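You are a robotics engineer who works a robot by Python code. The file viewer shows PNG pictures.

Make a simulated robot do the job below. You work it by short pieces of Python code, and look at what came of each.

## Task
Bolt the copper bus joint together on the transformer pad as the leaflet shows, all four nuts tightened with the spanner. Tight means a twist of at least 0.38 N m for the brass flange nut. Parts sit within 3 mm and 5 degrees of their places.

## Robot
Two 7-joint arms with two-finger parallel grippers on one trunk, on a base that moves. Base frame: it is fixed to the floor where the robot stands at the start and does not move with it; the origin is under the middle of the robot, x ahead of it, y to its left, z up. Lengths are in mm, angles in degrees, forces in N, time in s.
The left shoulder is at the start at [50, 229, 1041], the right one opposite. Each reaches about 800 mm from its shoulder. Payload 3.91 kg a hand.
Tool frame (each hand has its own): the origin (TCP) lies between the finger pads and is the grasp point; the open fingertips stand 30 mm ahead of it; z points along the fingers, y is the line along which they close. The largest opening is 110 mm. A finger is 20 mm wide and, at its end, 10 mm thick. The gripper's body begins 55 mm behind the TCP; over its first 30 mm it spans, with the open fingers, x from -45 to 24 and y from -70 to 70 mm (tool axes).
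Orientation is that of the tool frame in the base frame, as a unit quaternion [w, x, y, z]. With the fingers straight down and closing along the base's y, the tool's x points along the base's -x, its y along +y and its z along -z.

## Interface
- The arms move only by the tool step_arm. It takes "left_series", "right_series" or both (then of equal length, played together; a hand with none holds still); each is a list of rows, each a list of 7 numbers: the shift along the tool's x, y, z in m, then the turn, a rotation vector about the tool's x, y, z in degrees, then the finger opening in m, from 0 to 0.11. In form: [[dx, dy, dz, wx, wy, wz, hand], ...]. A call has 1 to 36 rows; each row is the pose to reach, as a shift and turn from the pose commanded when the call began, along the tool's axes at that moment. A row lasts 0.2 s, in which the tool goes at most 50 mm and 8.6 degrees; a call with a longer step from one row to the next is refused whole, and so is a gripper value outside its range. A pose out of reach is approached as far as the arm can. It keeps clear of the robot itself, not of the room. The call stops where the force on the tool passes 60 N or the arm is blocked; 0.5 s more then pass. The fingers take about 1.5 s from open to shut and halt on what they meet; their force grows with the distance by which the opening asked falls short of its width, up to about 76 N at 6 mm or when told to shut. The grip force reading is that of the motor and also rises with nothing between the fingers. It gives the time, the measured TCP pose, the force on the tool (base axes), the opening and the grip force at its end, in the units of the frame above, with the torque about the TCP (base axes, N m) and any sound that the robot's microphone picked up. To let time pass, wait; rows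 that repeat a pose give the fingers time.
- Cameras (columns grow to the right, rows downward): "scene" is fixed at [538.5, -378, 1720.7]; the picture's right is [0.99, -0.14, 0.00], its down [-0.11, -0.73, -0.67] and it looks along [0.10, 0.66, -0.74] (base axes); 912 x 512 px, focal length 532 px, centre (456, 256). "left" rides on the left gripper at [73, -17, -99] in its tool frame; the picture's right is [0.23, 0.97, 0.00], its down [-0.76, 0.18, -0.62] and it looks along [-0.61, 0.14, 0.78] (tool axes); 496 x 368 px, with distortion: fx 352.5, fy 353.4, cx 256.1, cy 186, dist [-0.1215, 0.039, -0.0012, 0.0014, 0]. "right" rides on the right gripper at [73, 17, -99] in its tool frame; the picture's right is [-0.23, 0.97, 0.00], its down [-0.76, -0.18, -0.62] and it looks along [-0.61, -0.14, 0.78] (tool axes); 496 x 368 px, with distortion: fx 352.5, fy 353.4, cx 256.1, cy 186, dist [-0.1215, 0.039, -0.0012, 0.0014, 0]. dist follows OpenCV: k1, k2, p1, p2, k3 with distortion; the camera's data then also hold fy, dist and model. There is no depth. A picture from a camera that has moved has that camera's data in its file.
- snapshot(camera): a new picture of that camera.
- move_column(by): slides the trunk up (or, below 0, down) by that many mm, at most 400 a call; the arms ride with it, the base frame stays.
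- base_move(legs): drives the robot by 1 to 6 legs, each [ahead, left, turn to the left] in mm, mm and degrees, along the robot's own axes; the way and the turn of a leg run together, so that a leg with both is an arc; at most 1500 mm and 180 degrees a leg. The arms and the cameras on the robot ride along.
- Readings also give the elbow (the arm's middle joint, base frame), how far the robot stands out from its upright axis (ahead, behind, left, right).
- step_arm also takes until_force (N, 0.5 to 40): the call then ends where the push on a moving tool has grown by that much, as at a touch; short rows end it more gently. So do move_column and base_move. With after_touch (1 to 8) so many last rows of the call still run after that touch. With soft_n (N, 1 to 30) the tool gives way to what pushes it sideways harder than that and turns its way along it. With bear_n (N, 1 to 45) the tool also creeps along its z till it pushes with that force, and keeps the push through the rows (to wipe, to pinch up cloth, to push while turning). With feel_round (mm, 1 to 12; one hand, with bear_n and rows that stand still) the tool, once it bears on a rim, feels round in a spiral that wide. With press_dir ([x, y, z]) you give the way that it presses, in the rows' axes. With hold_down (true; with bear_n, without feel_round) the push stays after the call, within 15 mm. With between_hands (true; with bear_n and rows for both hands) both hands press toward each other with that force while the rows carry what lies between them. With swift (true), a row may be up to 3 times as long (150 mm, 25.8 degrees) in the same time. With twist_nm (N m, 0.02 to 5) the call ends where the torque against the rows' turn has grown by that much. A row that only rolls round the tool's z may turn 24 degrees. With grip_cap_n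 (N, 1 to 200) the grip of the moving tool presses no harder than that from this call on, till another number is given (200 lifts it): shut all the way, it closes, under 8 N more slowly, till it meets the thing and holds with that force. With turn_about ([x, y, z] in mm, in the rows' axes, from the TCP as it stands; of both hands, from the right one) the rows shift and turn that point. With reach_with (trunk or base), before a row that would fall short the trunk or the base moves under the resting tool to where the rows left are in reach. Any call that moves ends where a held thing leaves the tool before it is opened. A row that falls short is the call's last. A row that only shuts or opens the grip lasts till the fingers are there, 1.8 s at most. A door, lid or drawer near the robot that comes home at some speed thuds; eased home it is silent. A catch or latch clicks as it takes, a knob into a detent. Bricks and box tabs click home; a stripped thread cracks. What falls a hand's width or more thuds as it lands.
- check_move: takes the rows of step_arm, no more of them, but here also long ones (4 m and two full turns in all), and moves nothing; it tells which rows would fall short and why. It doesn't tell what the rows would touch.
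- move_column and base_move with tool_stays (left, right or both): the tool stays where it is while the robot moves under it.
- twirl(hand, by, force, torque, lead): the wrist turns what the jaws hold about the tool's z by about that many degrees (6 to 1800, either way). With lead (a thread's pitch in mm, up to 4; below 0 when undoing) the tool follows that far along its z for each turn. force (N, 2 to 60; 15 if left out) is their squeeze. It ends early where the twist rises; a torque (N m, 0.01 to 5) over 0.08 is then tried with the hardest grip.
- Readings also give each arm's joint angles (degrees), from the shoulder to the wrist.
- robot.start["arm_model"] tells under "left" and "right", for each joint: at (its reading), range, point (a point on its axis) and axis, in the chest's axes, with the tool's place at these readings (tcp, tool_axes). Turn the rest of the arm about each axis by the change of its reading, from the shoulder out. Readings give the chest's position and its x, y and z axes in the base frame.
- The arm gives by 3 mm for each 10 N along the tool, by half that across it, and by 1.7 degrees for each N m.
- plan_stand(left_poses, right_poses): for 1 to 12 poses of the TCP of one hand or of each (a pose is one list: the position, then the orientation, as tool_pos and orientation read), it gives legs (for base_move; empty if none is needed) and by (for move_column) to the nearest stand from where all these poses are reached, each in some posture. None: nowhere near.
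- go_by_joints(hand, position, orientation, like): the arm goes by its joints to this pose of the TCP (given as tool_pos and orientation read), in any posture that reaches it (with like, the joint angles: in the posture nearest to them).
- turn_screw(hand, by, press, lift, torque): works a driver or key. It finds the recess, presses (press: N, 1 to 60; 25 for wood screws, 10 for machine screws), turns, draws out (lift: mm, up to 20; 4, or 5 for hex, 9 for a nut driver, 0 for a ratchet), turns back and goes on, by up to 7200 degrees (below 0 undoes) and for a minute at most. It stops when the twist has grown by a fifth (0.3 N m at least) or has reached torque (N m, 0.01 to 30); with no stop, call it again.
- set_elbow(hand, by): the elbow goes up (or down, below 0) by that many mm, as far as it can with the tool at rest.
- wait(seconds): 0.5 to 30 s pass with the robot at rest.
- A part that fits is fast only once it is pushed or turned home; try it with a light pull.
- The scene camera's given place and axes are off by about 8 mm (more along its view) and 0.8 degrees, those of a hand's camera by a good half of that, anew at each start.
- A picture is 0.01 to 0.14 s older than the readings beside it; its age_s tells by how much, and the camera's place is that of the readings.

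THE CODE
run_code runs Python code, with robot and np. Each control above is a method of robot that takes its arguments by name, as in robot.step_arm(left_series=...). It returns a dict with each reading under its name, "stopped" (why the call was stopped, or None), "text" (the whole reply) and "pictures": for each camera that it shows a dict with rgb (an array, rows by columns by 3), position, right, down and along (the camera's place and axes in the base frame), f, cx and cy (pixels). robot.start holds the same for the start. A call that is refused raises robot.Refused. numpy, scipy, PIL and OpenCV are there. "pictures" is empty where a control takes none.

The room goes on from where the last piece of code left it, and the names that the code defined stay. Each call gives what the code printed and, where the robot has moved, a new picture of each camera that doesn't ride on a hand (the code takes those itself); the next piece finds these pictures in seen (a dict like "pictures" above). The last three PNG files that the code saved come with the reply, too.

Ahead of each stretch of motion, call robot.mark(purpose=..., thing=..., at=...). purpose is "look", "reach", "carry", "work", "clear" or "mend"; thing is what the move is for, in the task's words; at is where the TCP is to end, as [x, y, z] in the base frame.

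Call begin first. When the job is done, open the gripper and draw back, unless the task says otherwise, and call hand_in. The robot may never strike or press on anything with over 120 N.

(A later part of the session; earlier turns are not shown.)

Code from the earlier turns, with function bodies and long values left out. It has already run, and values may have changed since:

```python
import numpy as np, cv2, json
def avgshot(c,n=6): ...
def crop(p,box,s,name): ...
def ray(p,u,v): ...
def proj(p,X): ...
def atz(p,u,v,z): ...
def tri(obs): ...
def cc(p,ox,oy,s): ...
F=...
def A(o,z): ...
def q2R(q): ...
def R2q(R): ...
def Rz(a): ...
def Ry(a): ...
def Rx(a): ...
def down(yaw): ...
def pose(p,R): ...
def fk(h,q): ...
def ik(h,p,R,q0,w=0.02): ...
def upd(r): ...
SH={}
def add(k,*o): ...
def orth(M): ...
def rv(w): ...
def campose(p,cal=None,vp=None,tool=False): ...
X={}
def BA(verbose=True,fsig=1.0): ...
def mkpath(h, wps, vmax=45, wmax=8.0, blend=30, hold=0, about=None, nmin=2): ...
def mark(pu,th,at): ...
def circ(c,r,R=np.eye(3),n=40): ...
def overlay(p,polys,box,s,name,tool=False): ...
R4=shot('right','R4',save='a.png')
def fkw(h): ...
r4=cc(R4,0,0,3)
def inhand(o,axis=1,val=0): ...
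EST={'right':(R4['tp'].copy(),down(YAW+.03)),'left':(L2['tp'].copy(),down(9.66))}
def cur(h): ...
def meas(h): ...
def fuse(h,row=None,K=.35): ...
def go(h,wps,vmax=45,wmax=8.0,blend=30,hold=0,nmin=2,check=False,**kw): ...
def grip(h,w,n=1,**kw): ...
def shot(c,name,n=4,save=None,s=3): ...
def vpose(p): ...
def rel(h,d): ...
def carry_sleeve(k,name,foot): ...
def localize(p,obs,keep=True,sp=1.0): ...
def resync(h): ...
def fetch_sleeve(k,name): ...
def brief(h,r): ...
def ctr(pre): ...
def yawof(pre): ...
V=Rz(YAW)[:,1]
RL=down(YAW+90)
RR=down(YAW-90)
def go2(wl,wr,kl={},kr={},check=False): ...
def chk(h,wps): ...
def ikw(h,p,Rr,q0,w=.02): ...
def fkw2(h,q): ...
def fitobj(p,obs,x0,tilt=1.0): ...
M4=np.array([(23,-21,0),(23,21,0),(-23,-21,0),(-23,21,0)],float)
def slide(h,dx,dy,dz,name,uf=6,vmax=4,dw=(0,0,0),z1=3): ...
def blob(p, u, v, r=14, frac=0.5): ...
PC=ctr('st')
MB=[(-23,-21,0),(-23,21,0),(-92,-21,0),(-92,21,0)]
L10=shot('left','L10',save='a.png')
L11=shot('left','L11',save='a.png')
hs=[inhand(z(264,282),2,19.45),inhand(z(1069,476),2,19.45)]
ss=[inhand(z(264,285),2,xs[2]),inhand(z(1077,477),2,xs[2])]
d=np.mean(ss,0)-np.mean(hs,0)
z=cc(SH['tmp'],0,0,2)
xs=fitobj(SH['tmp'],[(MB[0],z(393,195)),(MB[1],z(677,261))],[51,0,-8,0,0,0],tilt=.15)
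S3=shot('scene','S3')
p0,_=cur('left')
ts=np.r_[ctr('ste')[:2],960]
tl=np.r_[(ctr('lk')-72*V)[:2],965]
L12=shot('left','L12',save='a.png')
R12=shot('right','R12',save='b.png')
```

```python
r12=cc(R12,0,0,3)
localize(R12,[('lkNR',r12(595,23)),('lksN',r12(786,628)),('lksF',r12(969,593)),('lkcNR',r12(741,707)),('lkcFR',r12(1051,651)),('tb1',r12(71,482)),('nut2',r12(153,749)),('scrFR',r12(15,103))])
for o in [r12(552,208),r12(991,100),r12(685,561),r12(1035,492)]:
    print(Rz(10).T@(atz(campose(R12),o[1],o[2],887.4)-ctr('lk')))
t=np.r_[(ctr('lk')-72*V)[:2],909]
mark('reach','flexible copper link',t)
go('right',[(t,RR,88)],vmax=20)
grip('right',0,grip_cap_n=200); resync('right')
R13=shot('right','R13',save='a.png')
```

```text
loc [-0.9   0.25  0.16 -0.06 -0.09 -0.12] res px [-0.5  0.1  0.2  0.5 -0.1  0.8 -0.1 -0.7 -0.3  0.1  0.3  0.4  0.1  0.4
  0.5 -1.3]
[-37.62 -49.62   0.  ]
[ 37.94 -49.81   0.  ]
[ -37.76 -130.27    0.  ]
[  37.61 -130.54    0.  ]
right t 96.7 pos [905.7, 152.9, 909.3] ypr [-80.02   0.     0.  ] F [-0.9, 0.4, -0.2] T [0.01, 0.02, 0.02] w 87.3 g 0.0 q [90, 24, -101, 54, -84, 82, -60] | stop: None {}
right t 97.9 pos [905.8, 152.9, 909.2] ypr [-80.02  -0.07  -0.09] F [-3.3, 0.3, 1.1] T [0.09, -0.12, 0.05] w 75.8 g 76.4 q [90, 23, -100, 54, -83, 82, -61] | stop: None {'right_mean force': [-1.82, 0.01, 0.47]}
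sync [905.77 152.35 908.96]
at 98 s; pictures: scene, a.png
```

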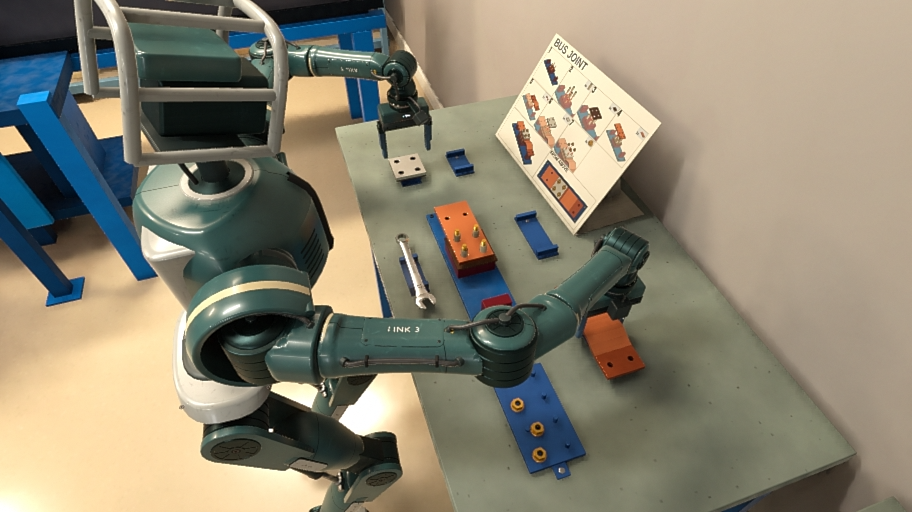

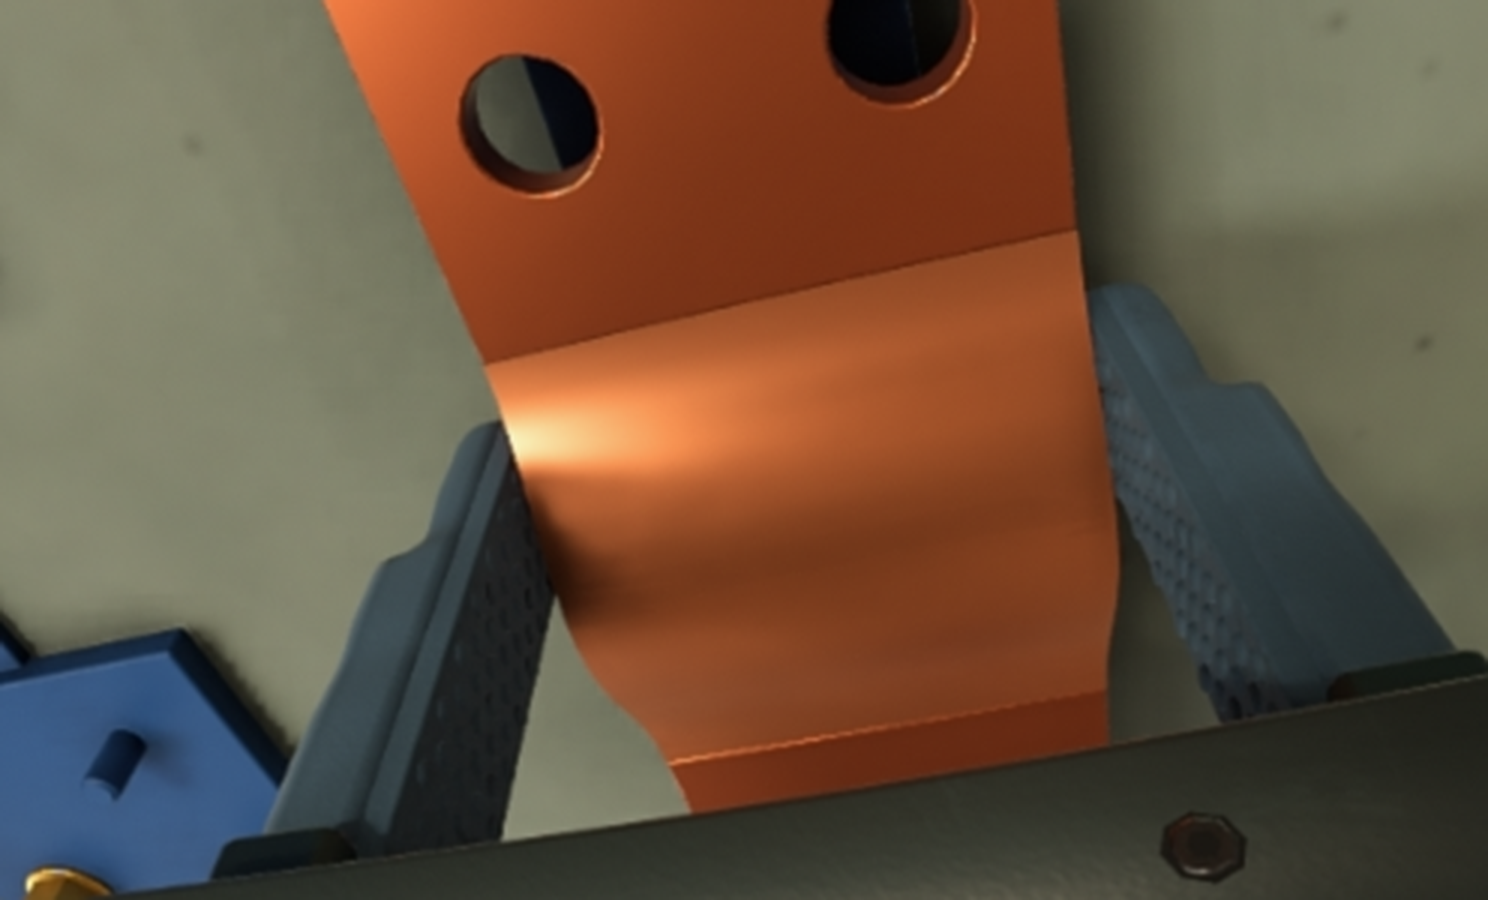

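```python
r13=cc(R13,0,0,3)
ML=[(-23,-21,0),(-23,21,0),(-50,-38,0),(-50,38,0),(-130,-38,0),(-130,38,0)]
xo=fitobj(R13,list(zip(ML,[r13(531,126),r13(901,28),r13(484,365),r13(1078,230),r13(668,764),r13(1107,689)])),[72,0,21.6,0,0,0],tilt=.4)
p0,_=cur('right'); t=PC+[0,0,17]-RR@xo[:3]
mark('carry','flexible copper link',t)
go('right',[(np.r_[p0[:2],1004],RR,None),(np.r_[t[:2],1004],RR,None),(t,RR,None)],blend=30,vmax=30,hold=1)
R14=shot('right','R14',save='a.png')
```

```text
obj [72.3   0.18 22.36 -0.   -0.37 -0.04] res [ 0.1 -0.2 -0.2  0.4 -0.1  0.1  0.2 -0.2 -0.4 -0.1  0.3 -0.2]
right t 101.0 pos [705.4, 300.2, 984.1] ypr [-80.18   0.41  -0.05] F [0.2, -0.7, -9.3] T [0.01, -0.02, 0.01] w 75.8 g 75.8 q [102, 19, -98, 96, -79, 84, -14] | stop: None {}
at 101 s; pictures: scene, a.png
```

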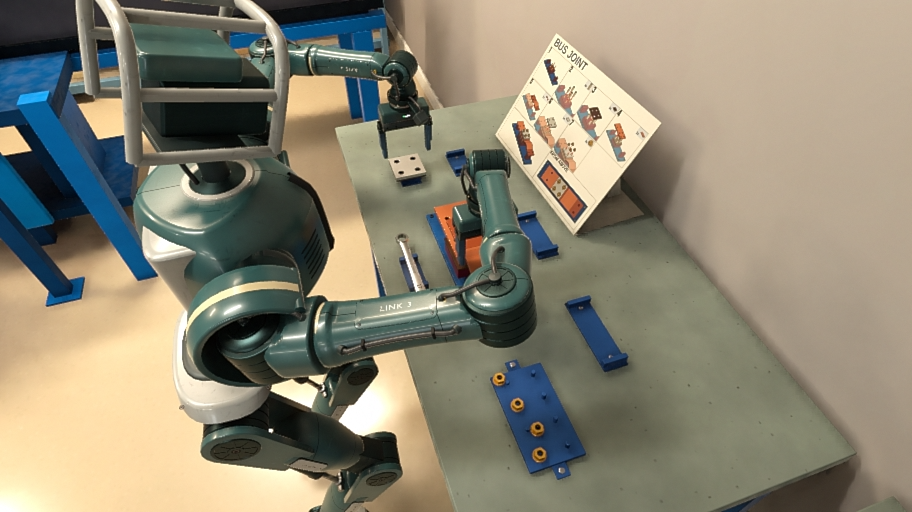

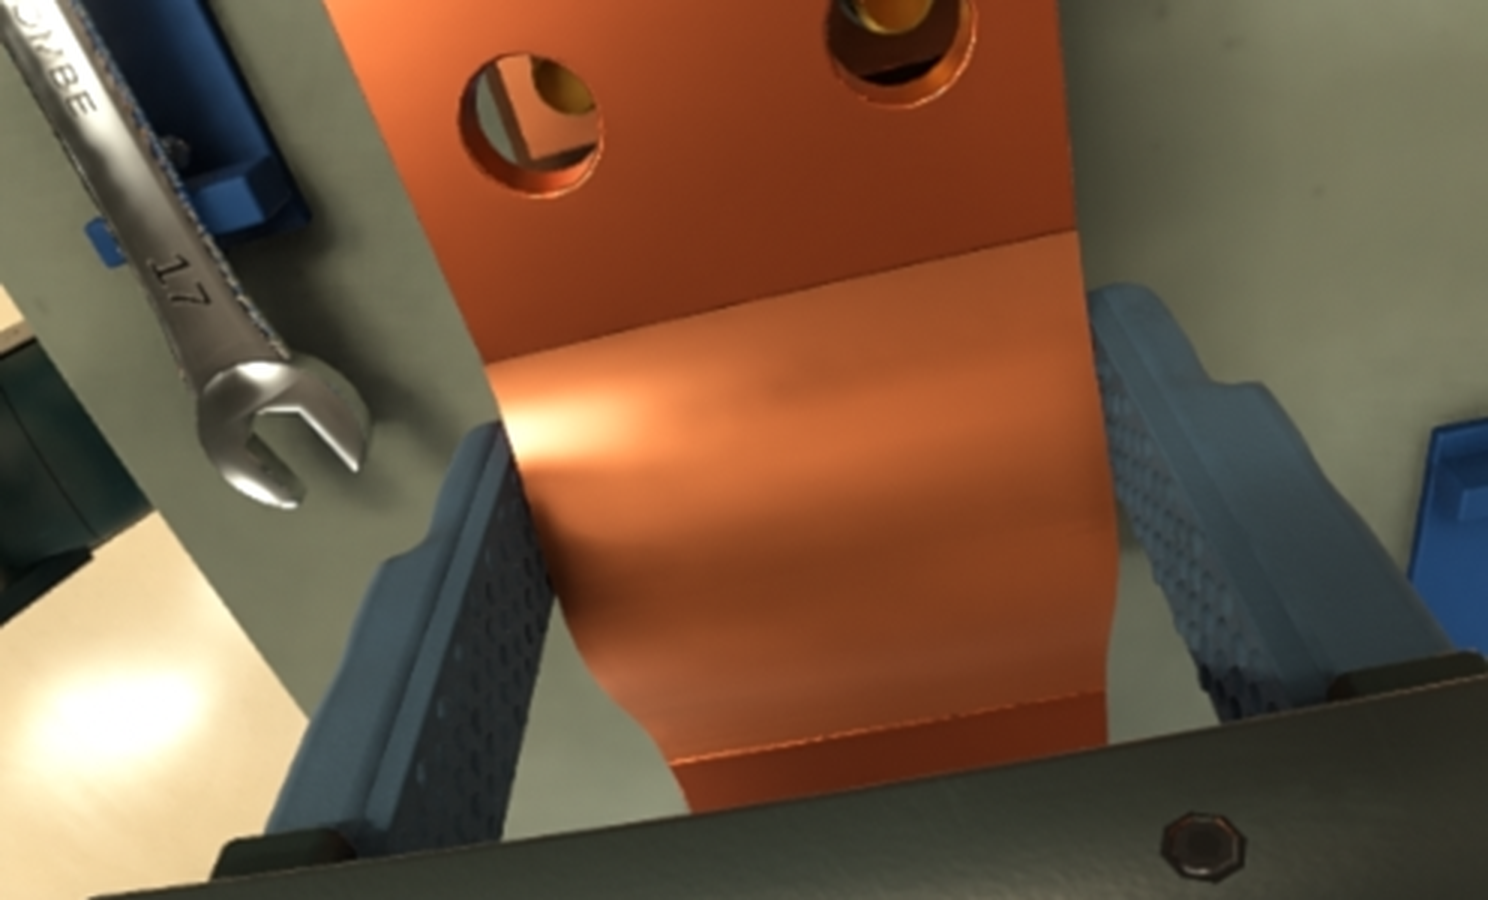

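```python
t=PC-RR@xo[:3]; t[2]=962.5
mark('carry','flexible copper link',t)
go('right',[(t+[0,0,15],RR,None),(t,RR,None)],vmax=4,blend=2,until_force=6)
R15=shot('right','R15',save='a.png')
crop(R15,(145,0,335,80),7,'b.png')
```

```text
right t 102.9 pos [707.1, 302.1, 962.8] ypr [-80.18   0.41  -0.05] F [0.2, 0.5, -10.2] T [-0.02, 0.0, -0.02] w 75.8 g 75.8 q [100, 19, -99, 96, -81, 82, -14] | stop: None {}
at 103 s; pictures: scene, a.png, b.png
```

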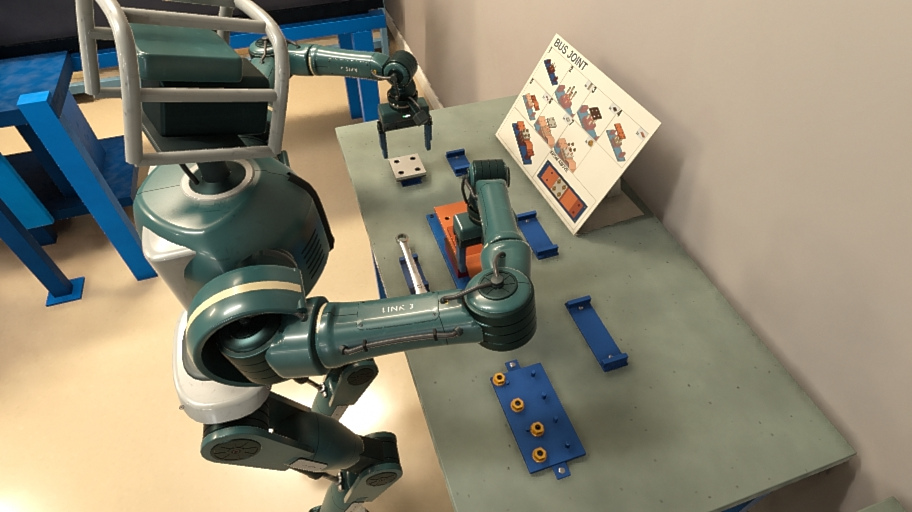

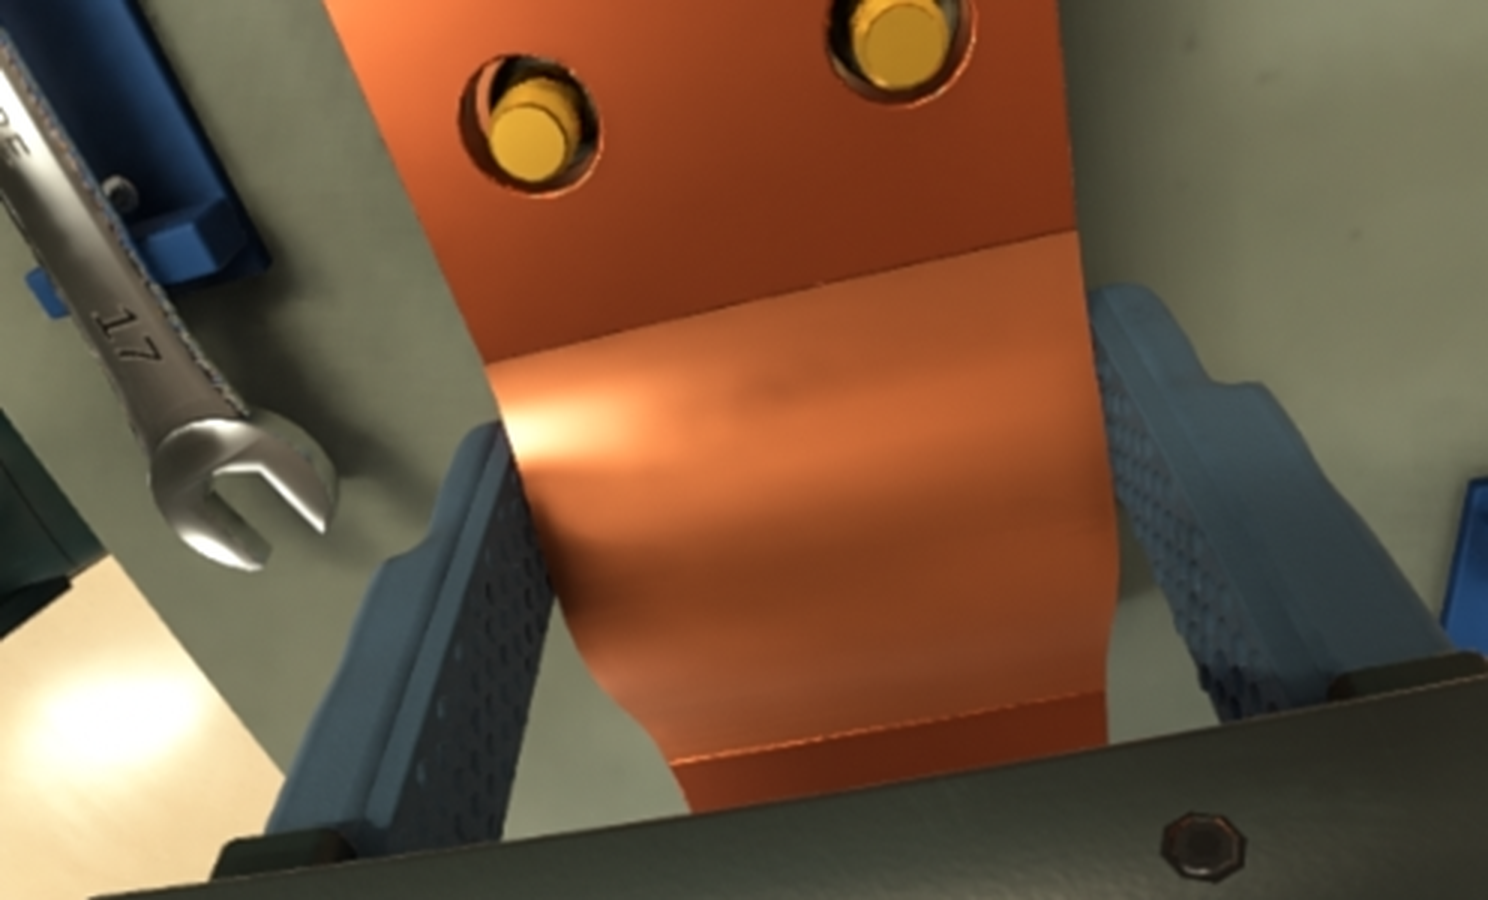

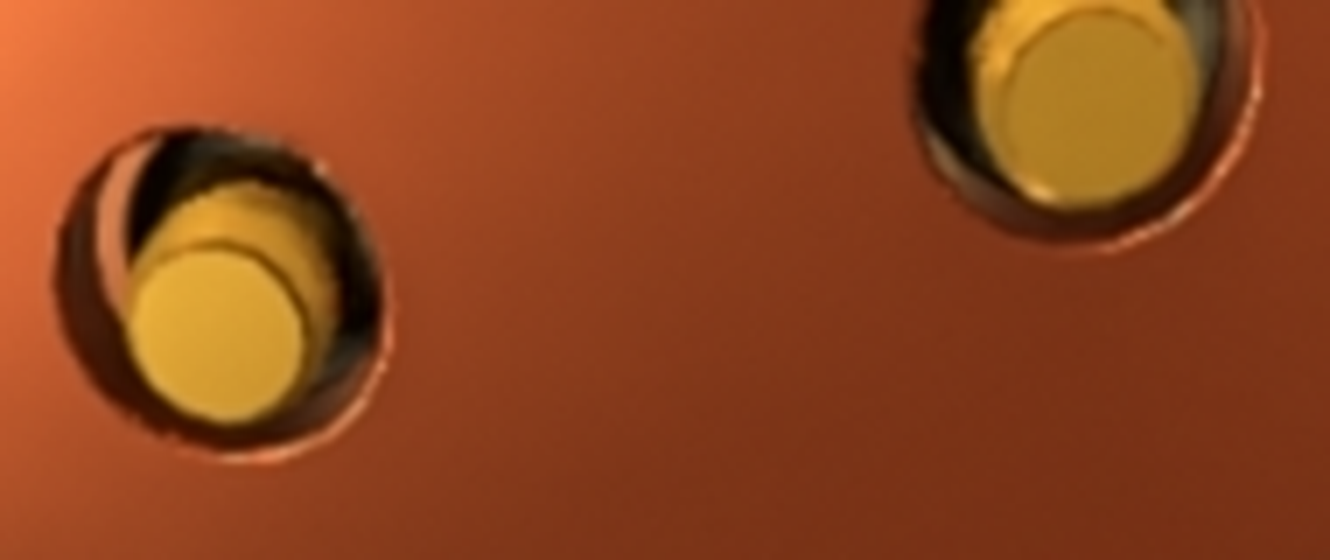

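```python
z=cc(R15,145,0,7)
xs=fitobj(R15,[(ML[0],z(218,335)),(ML[1],z(1096,106))],[72,0,19.5,0,0,0],tilt=.15)
xh=fitobj(R15,[(ML[0],z(223,293)),(ML[1],z(1086,68))],[72,0,22.3,0,0,0],tilt=.15)
d=(xs[:3]+rv(xs[3:])@[-23,0,0])-(xh[:3]+rv(xh[3:])@[-23,0,0]); print(d)
assert np.abs(d[:2]).max()<2
r=slide('right',d[0],d[1],24,'flexible copper link',uf=10,z1=.7)
shot('right','tmp',save='a.png',s=2);
```

```text
obj [71.34  0.07 18.84  0.   -0.   -0.15] res [ 0. -0. -0.  0.]
obj [72.37  0.17 21.99  0.   -0.   -0.03] res [ 0. -0. -0.  0.]
[-1.02 -0.06 -3.14]
right t 105.4 pos [706.1, 300.0, 943.8] ypr [-80.02   0.18  -0.15] F [-0.7, 1.6, -7.5] T [0.1, 0.03, -0.02] w 75.8 g 75.8 q [98, 19, -101, 96, -83, 81, -14] | stop: stopped in row 9 (right hand): the force on the tool changed by as much as was asked; the commanded pose now lies on the row's line, as far along as the tool got {}
at 105 s; pictures: scene, a.png
```

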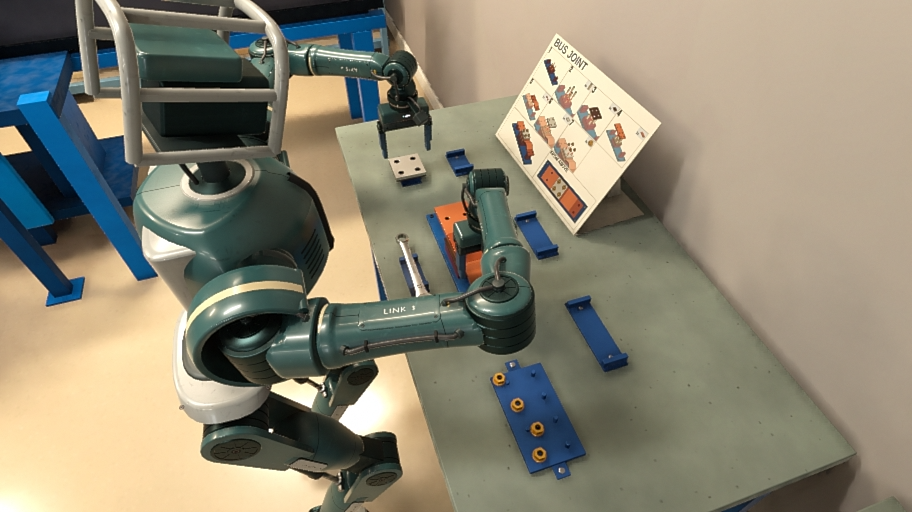

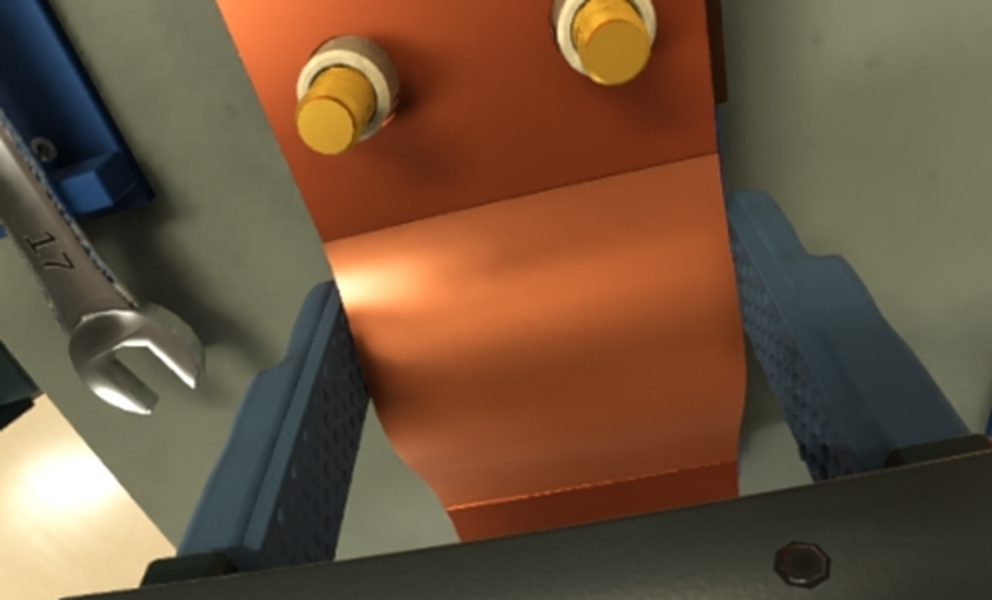

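```python
l12=cc(L12,0,0,3)
localize(L12,[('steFR',l12(666,114)),('steNR',l12(921,176)),('steFL',l12(620,367)),('steNL',l12(843,413))])
p0,_=cur('right'); mark('clear','flexible copper link',np.r_[p0[:2],1000])
go('right',[(p0-[0,0,1],None,92)],hold=0); resync('right'); shot('right','tmp',save='c.png',s=2); p0,_=cur('right')
ts=np.r_[ctr('ste')[:2],912.5]; tn=np.r_[X['nut1'][:2],945]
mark('reach','steel pressure plate',ts)
go2([(ts,RL,88)],[(np.r_[p0[:2],1010],RR,None),(tn+[0,0,55],down(-10),40),(tn,down(0),34)],kr=dict(blend=25))
grip('left',0,grip_cap_n=200); resync('left')
L13=shot('left','L13',save='a.png'); R16=shot('right','R16',save='b.png')
```

```text
loc [ 1.67 -0.26  0.72 -0.   -0.01 -0.01] res px [-0.2 -0.1  0.2  0.1 -0.2 -0.1  0.1  0.1]
right t 107.7 pos [703.3, 300.3, 944.0] ypr [-80.02   0.25  -0.06] F [-0.3, 0.1, 0.1] T [0.0, 0.04, 0.0] w 91.6 g 0.0 q [98, 19, -101, 96, -84, 81, -14] | stop: None {}
sync [704.39 300.23 943.35]
left t 110.9 pos [589.7, 688.2, 912.5] ypr [99.98  0.07  0.09] F [-1.2, 0.0, 0.1] T [-0.01, -0.01, 0.0] w 87.2 g 0.1 q [80, 79, -86, 113, -94, 86, -56] | stop: None {}
right t 110.9 pos [697.2, 76.2, 943.6] ypr [0.11 0.   0.  ] F [-0.4, 0.7, -0.2] T [0.01, -0.01, -0.01] w 35.4 g 0.0 q [95, 61, -97, 120, -89, 86, -112] | stop: None {}
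left t 112.0 pos [589.6, 688.2, 912.5] ypr [99.98  0.06  0.25] F [0.2, 0.2, 0.2] T [0.02, 0.03, 0.01] w 75.5 g 75.9 q [80, 79, -86, 113, -94, 86, -56] | stop: None {'left_mean force': [-0.15, -0.02, -0.2]}
sync [588.93 688.23 912.3 ]
at 112 s; pictures: scene, c.png, a.png, b.png
```

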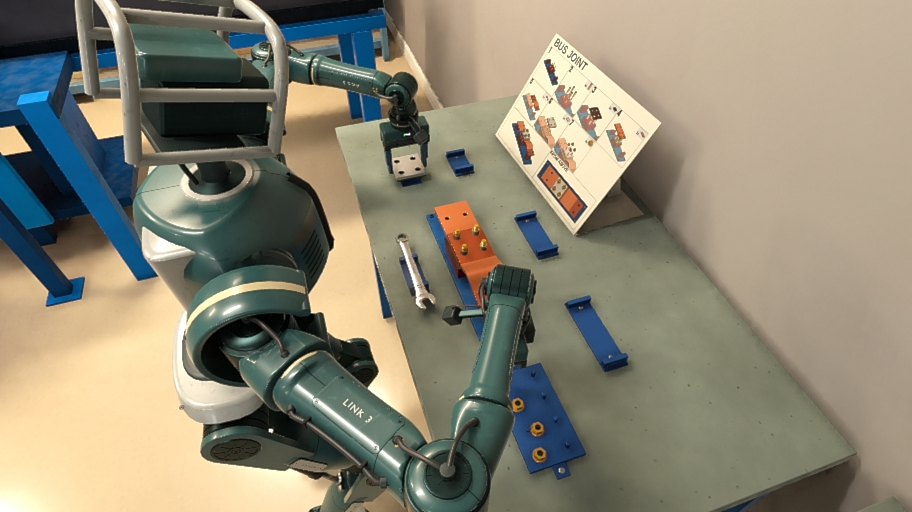

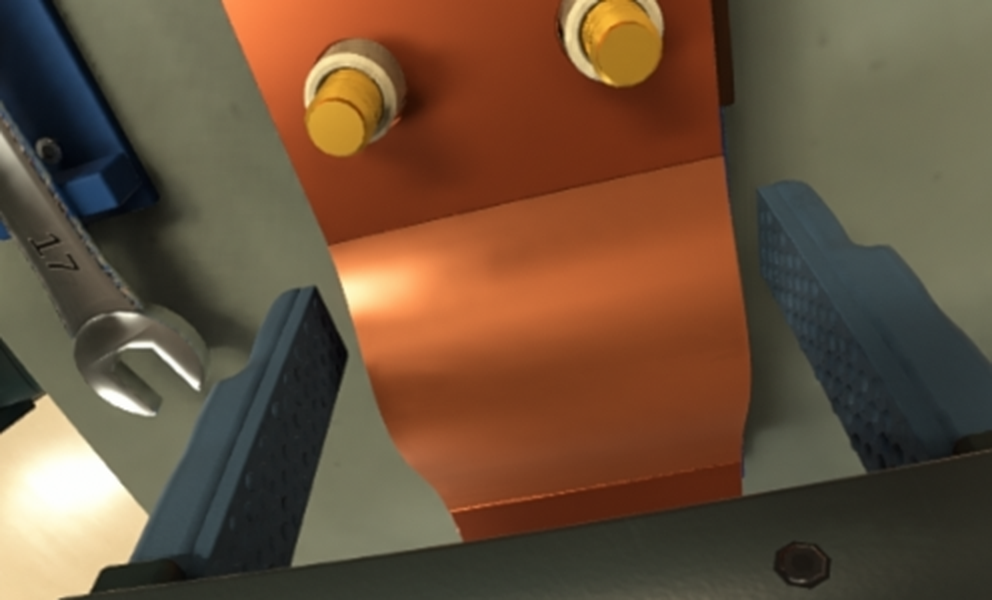

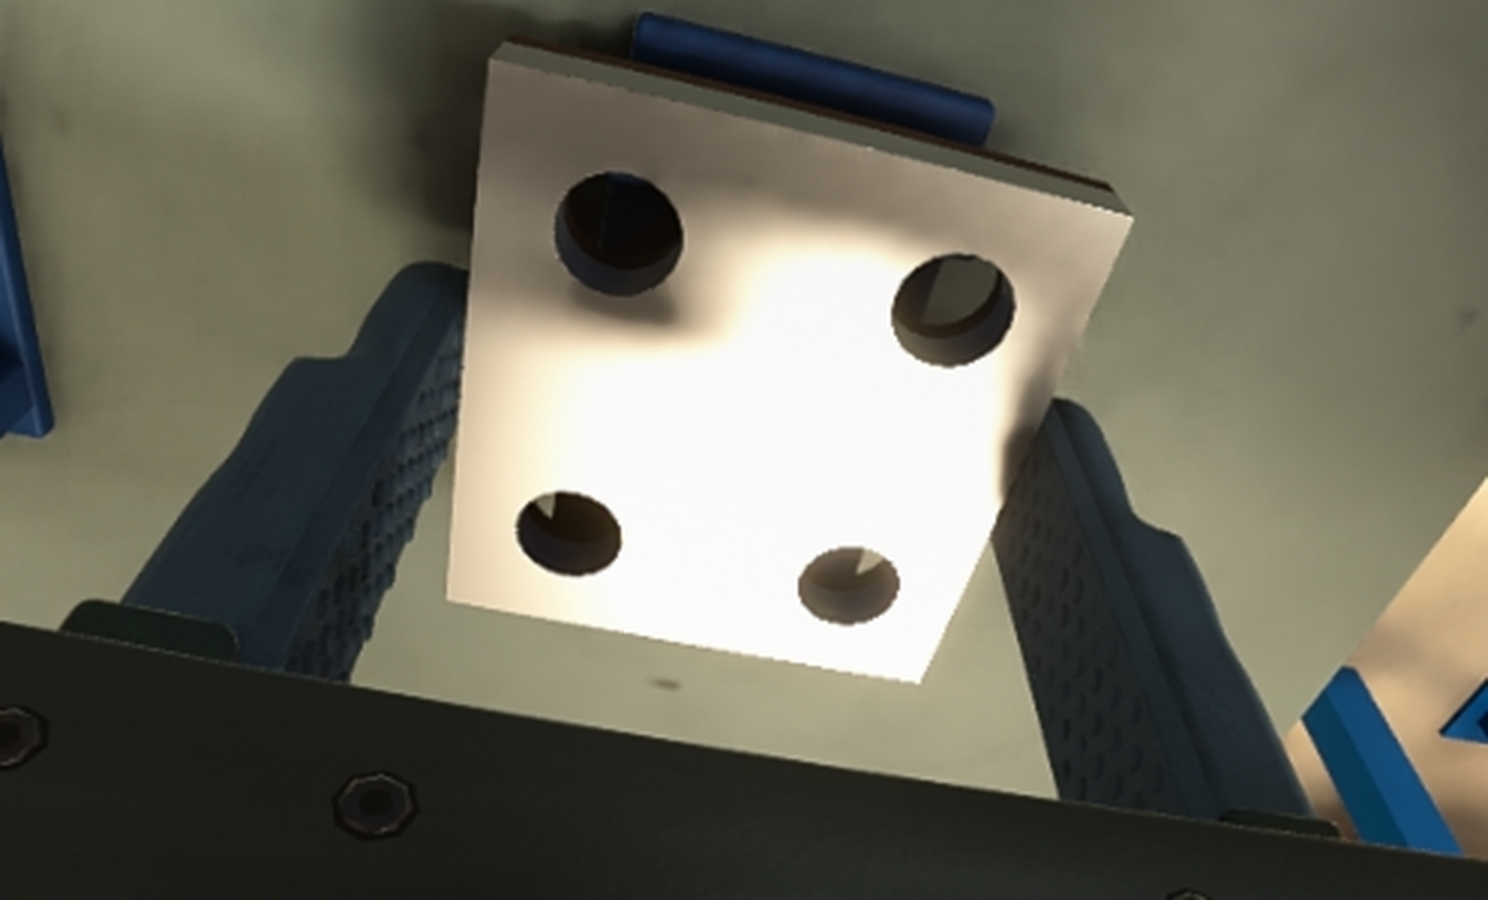

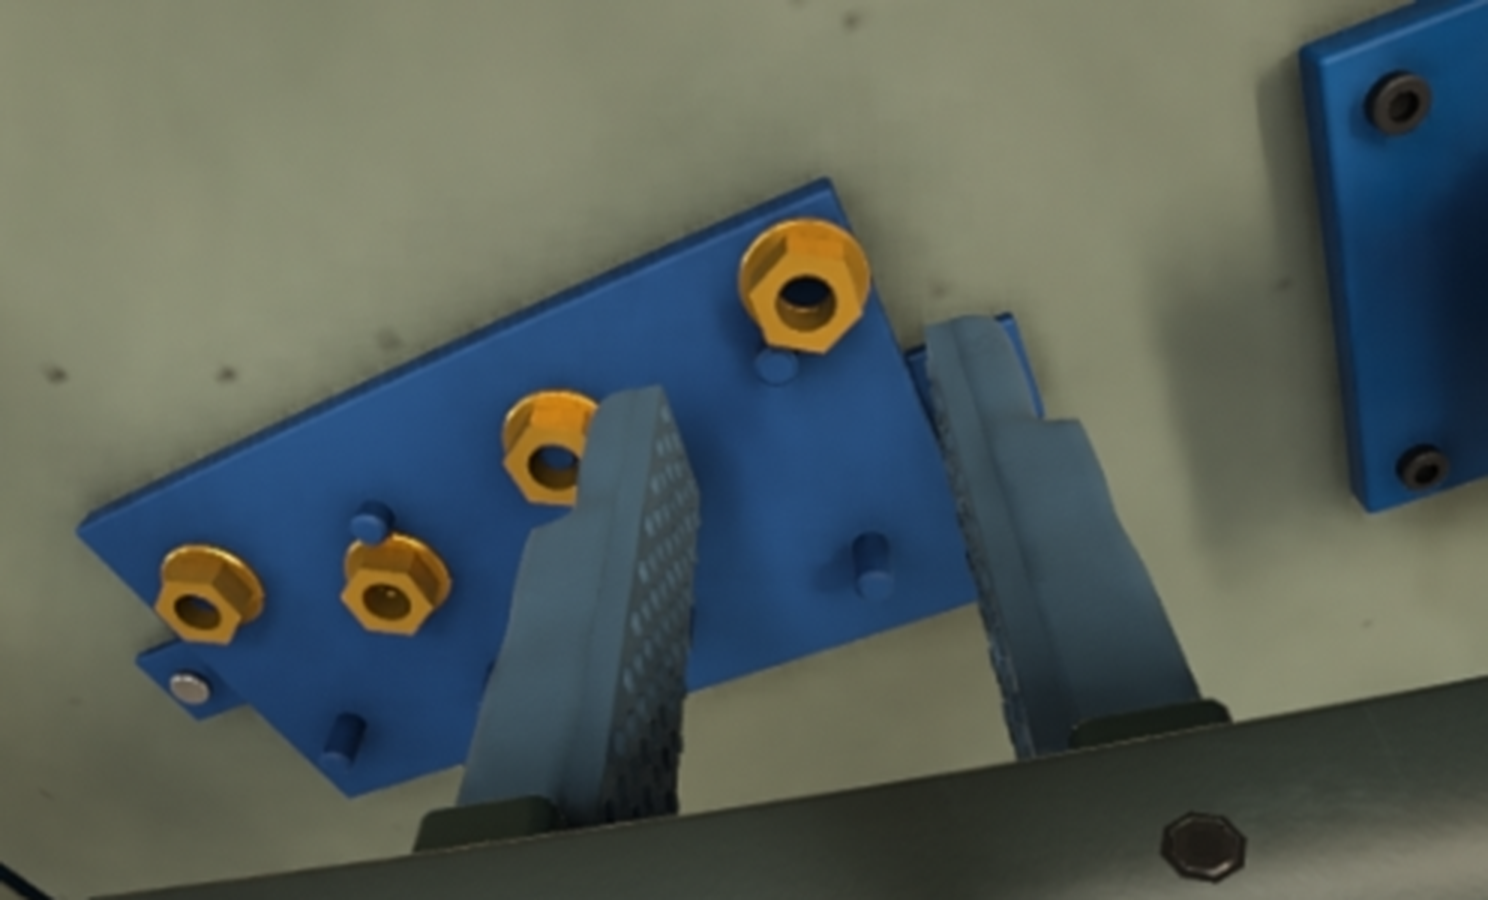

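```python
l13=cc(L13,0,0,3)
xo=fitobj(L13,list(zip(list(M4)+[(40,-38,0),(40,38,0),(-40,-38,0),(-40,38,0)],[l13(619,234),l13(954,310),l13(569,533),l13(849,585),l13(489,58),l13(1134,218),l13(447,599),l13(919,683)])),[0,0,21,0,0,0])
p0,_=cur('left'); t=PC+[0,0,18]-RL@xo[:3]
mark('carry','steel pressure plate',t)
go('left',[(np.r_[p0[:2],980],RL,None),(p0+(t-p0)*[.5,.5,0]+[0,0,1004-p0[2]],RL,None),(t+[0,0,22],RL,None),(t,RL,None)],blend=25,vmax=38)
resync('left'); t[2]=965.3
go('left',[(t+[0,0,13],RL,None),(t,RL,None)],vmax=4,blend=2,until_force=6)
L14=shot('left','L14',save='a.png')
```

```text
obj [-0.35 -0.14 21.37 -0.04 -0.03  0.02] res [-0.2  0.2 -0.4  0.4  0.2  0.2 -0.1  0.3  0.3 -0.3  0.2 -0.3 -0.1 -0.1
  0.1 -0.3]
left t 115.0 pos [692.5, 371.1, 982.7] ypr [99.82  0.09 -0.07] F [-0.2, 0.3, -3.3] T [0.03, -0.03, 0.03] w 75.5 g 75.9 q [89, 23, -84, 98, -90, 96, -14] | stop: None {}
sync [693.2  370.74 982.28]
left t 116.8 pos [693.1, 371.9, 964.2] ypr [99.98 -0.24 -0.1 ] F [0.2, 0.2, -2.8] T [0.01, 0.04, -0.04] w 75.5 g 75.8 q [88, 23, -85, 99, -92, 95, -14] | stop: None {}
at 117 s; pictures: scene, a.png
```

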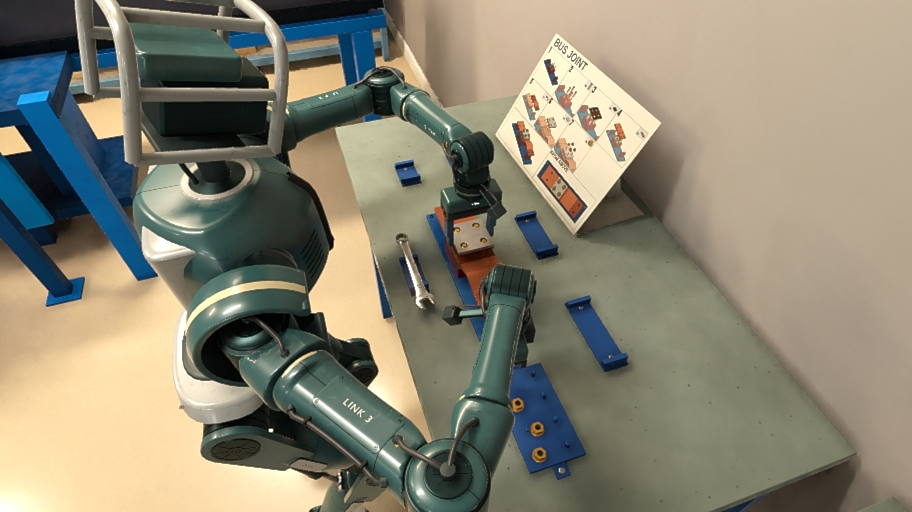

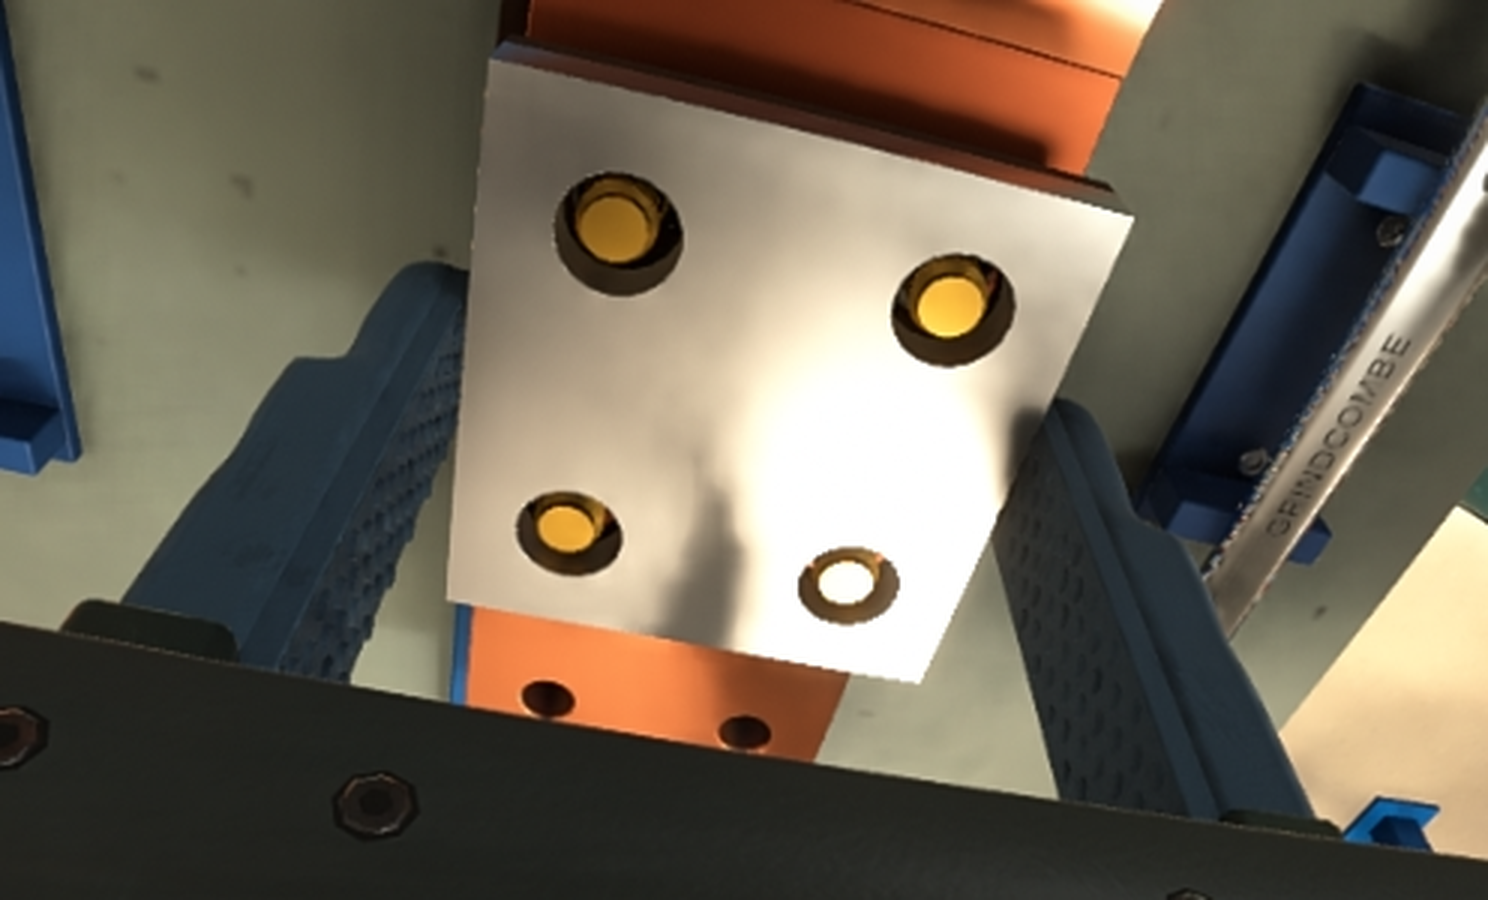

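```python
z=cc(L14,0,0,3)
xs=fitobj(L14,list(zip(M4,[z(614,228),z(950,306),z(565,528),z(846,582)])),[0,0,21,0,0,0],tilt=.2)
xh=fitobj(L14,list(zip(M4,[z(619,234),z(954,310),z(569,533),z(849,585)])),[0,0,21,0,0,0],tilt=.2)
d=xs-xh; print(d); assert np.abs(d[:2]).max()<2
r=slide('left',d[0],d[1],13.5,'steel pressure plate',uf=8,z1=.5,vmax=3)
L15=shot('left','L15',save='a.png',s=3);
```

```text
obj [ 0.36 -0.81 21.3  -0.06  0.06  0.17] res [ 0.1 -0.   0.  -0.1  0.1  0.2 -0.2 -0. ]
obj [-0.13 -0.14 21.21  0.08  0.02  0.1 ] res [-0.1 -0.2 -0.1  0.1  0.2 -0.   0.   0.1]
[ 0.49 -0.68  0.09 -0.14  0.04  0.07]
left t 118.4 pos [695.1, 372.0, 955.0] ypr [99.82 -0.01  0.16] F [-0.4, -0.4, 3.2] T [-0.06, 0.27, 0.08] w 75.5 g 75.5 q [87, 23, -85, 98, -92, 94, -15] | stop: None {}
  jump [1.08 0.68 3.39]
at 118 s; pictures: scene, a.png
```

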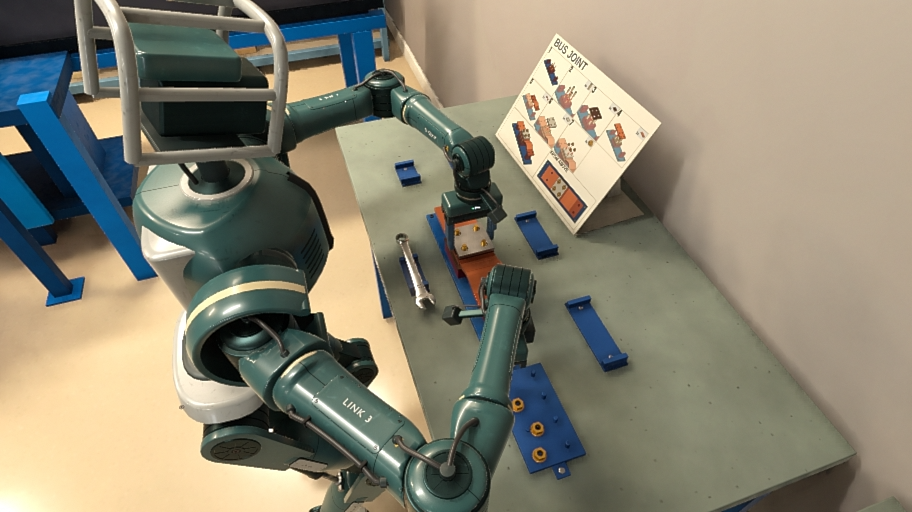

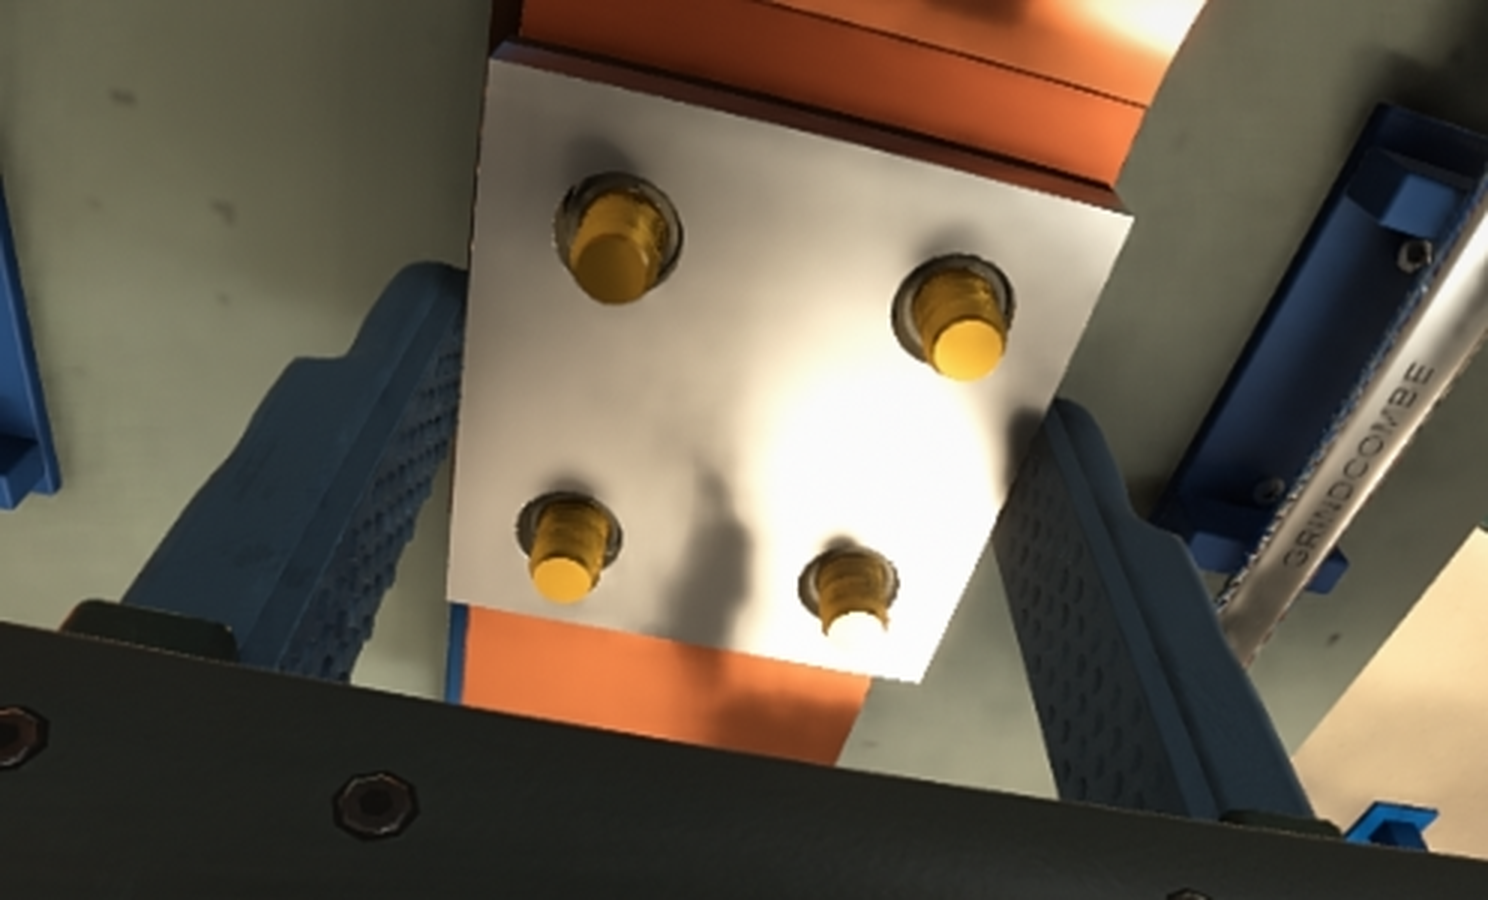

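```python
r16=cc(R16,0,0,3)
localize(R16,[('nut1',r16(806,304)),('nut3',r16(387,603)),('nut4',r16(198,613)),('tb2',r16(189,689)),('scrNR',r16(1402,103)),('scrFR',r16(1426,470))])
for k in ['barcFL','barcNL']: F[k]=[o for o in F[k] if o[0]['name']!='L8']
BA(False); PC=ctr('st'); print(PC)
for k in ['nut1','nut2','nut3','nut4','stNL','stFL','stNR','stFR']: print(k,X[k])
def hexfit(obs,z):
    P=np.array([atz(campose(o[0]),o[1],o[2],z) for o in obs]); c=P.mean(0); d=(P-c)[:,0]+1j*(P-c)[:,1]
    a=np.degrees(np.angle((d**6/abs(d)**6).mean()))/6
    print('hex',c,'corner dir',round(a,1),'r',abs(d).round(1)); return c,a
NUT={}
NUT[1]=hexfit([r16(748,296),r16(788,253),r16(845,261),r16(862,312),r16(824,353),r16(767,344)],X['nut1'][2])
NUT[2]=hexfit([r4(275,133),r4(317,73),r4(399,94),r4(437,170),r4(387,226),r4(308,205)],X['nut2'][2])
NUT[3]=hexfit([r4(20,332),r4(50,285),r4(122,300),r4(160,361),r4(124,407),r4(54,392)],X['nut3'][2])
NUT[4]=hexfit([r16(155,607),r16(170,580),r16(213,585),r16(241,618),r16(227,645),r16(185,639)],X['nut4'][2])
def hexp(c,a,r=9.81): 
    t=np.radians(a+60*np.arange(7)); return np.array(c)+np.c_[np.cos(t),np.sin(t),0*t]*r
c,a=NUT[1]; c2,a2=NUT[2]
overlay(R4,[hexp(c2,a2),hexp(c2-[0,0,8],a2),circ(c2-[0,0,10],11.5)],(80,0,170,90),10,'a.png')
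crop(L10,(380,140,445,200),14,'b.png'); crop(R15,(30,115,130,205),10,'c.png')
```

```text
loc [ 0.43 -0.85 -0.04 -0.05 -0.02 -0.11] res px [ 0.8 -0.2 -0.4 -0.1 -0.4 -0.1  0.   0.1 -0.5  0.6  0.3 -0.3]
S0 rms 0.18 [('scrFL', array([-1. ,  0.3]))] 
L0 rms 0.13 [] [ 0.4  -0.03  0.22 -0.   -0.11 -0.02]
R0 rms 0.17 [] [ 0.08 -0.13 -0.23 -0.01  0.01 -0.01]
R1 rms 0.18 [] [ 0.11 -0.06  0.39  0.02 -0.04  0.03]
R2 rms 0.2 [('blkNL', array([-0.3, -0.8]))] [-0.28  0.05  0.    0.01  0.04  0.02]
R10 rms 0.23 [] [ 0.07  0.08 -0.12  0.08  0.01 -0.12]
R16 rms 0.15 [] [ 0.31 -0.85  0.02 -0.02 -0.01 -0.08]
R3 rms 0.21 [] [-0.15 -0.13  0.03 -0.05  0.01  0.05]
R12 rms 0.17 [] [-0.64  0.13  0.15  0.    0.01 -0.05]
L1 rms 0.14 [] [ 0.19  0.09  0.19  0.02 -0.04  0.03]
L2 rms 0.18 [] [-0.5  -0.17 -0.28 -0.02  0.12  0.02]
R5 rms 0.15 [] [-0.3   0.2  -0.54  0.03  0.02  0.01]
R9 rms 0.13 [] [ 0.1   0.05  0.46 -0.01 -0.05  0.02]
R4 rms 0.22 [] [-0.18  0.11 -0.4  -0.02  0.    0.05]
R11 rms 0.27 [] [ 0.31  0.09  0.14 -0.    0.    0.05]
R6 rms 0.14 [] [ 0.14  0.17 -0.    0.    0.01 -0.01]
L6 rms 0.18 [] [-0.36 -0.1  -0.35 -0.01  0.    0.02]
R7 rms 0.16 [] [-0.19  0.39  0.27  0.   -0.02 -0.01]
L4 rms 0.13 [] [-0.05  0.08 -0.04 -0.    0.01 -0.03]
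L12 rms 0.12 [] [ 1.16 -0.04  0.1   0.   -0.02 -0.  ]
L3 rms 0.14 [] [ 0.01 -0.14 -0.05 -0.02  0.   -0.02]
L8 rms 0.04 [] [ 0.05  0.04 -0.02 -0.   -0.    0.  ]
r [ 1.3 -0.5] r [ 0.5 -0.3] r [0.  0.4] r [-0.5 -0.8] r [-0.2 -0.2] r [-0.1  0.8] r [-0.4  0.1] r [-0.7  0.1] r [0.4 0.5] l [0.2 0. ] l [-0.1  0.8] l [ 0.6 -0.2] l [0.2 0.1] 
{'left': array([ 0.61,  1.49, -0.54, -0.36,  0.52, -0.35]), 'right': array([ 4.34, -4.14,  0.36, -0.44, -0.08,  0.67]), 'scene': array([ 5.17, -6.85,  5.65,  0.15,  0.55, -0.03])} [ 9.56 55.77 30.05]
sd [0.3  0.33 0.78 0.08 0.07 0.06 0.27 0.21 0.76 0.06 0.05 0.05 1.73 1.18
 2.15 0.1  0.09 0.08 0.14 0.15 0.66]
[694.04 371.8  943.27]
nut1 [698.41  77.22 876.72]
nut2 [719.16  23.87 877.24]
nut3 [742.38 -23.69 877.2 ]
nut4 [735.4  -67.01 876.61]
stNL [669.29 390.99 943.35]
stFL [710.86 397.99 943.34]
stNR [677.28 345.53 943.16]
stFR [718.74 352.68 943.22]
hex [698.38  77.04 876.72] corner dir 6.4 r [ 9.9  9.7 10.   9.8  9.9 10. ]
hex [719.33  23.78 877.24] corner dir 9.7 r [ 9.9  9.9  9.8 10.5 10.  10.1]
hex [742.28 -23.63 877.2 ] corner dir 8.3 r [ 9.9  9.9 10.6 10.5 10.1 11. ]
hex [735.45 -66.84 876.61] corner dir 6.9 r [ 9.7  9.9 10.   9.5 10.2  9.9]
at 118 s; pictures: a.png, b.png, c.png
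```

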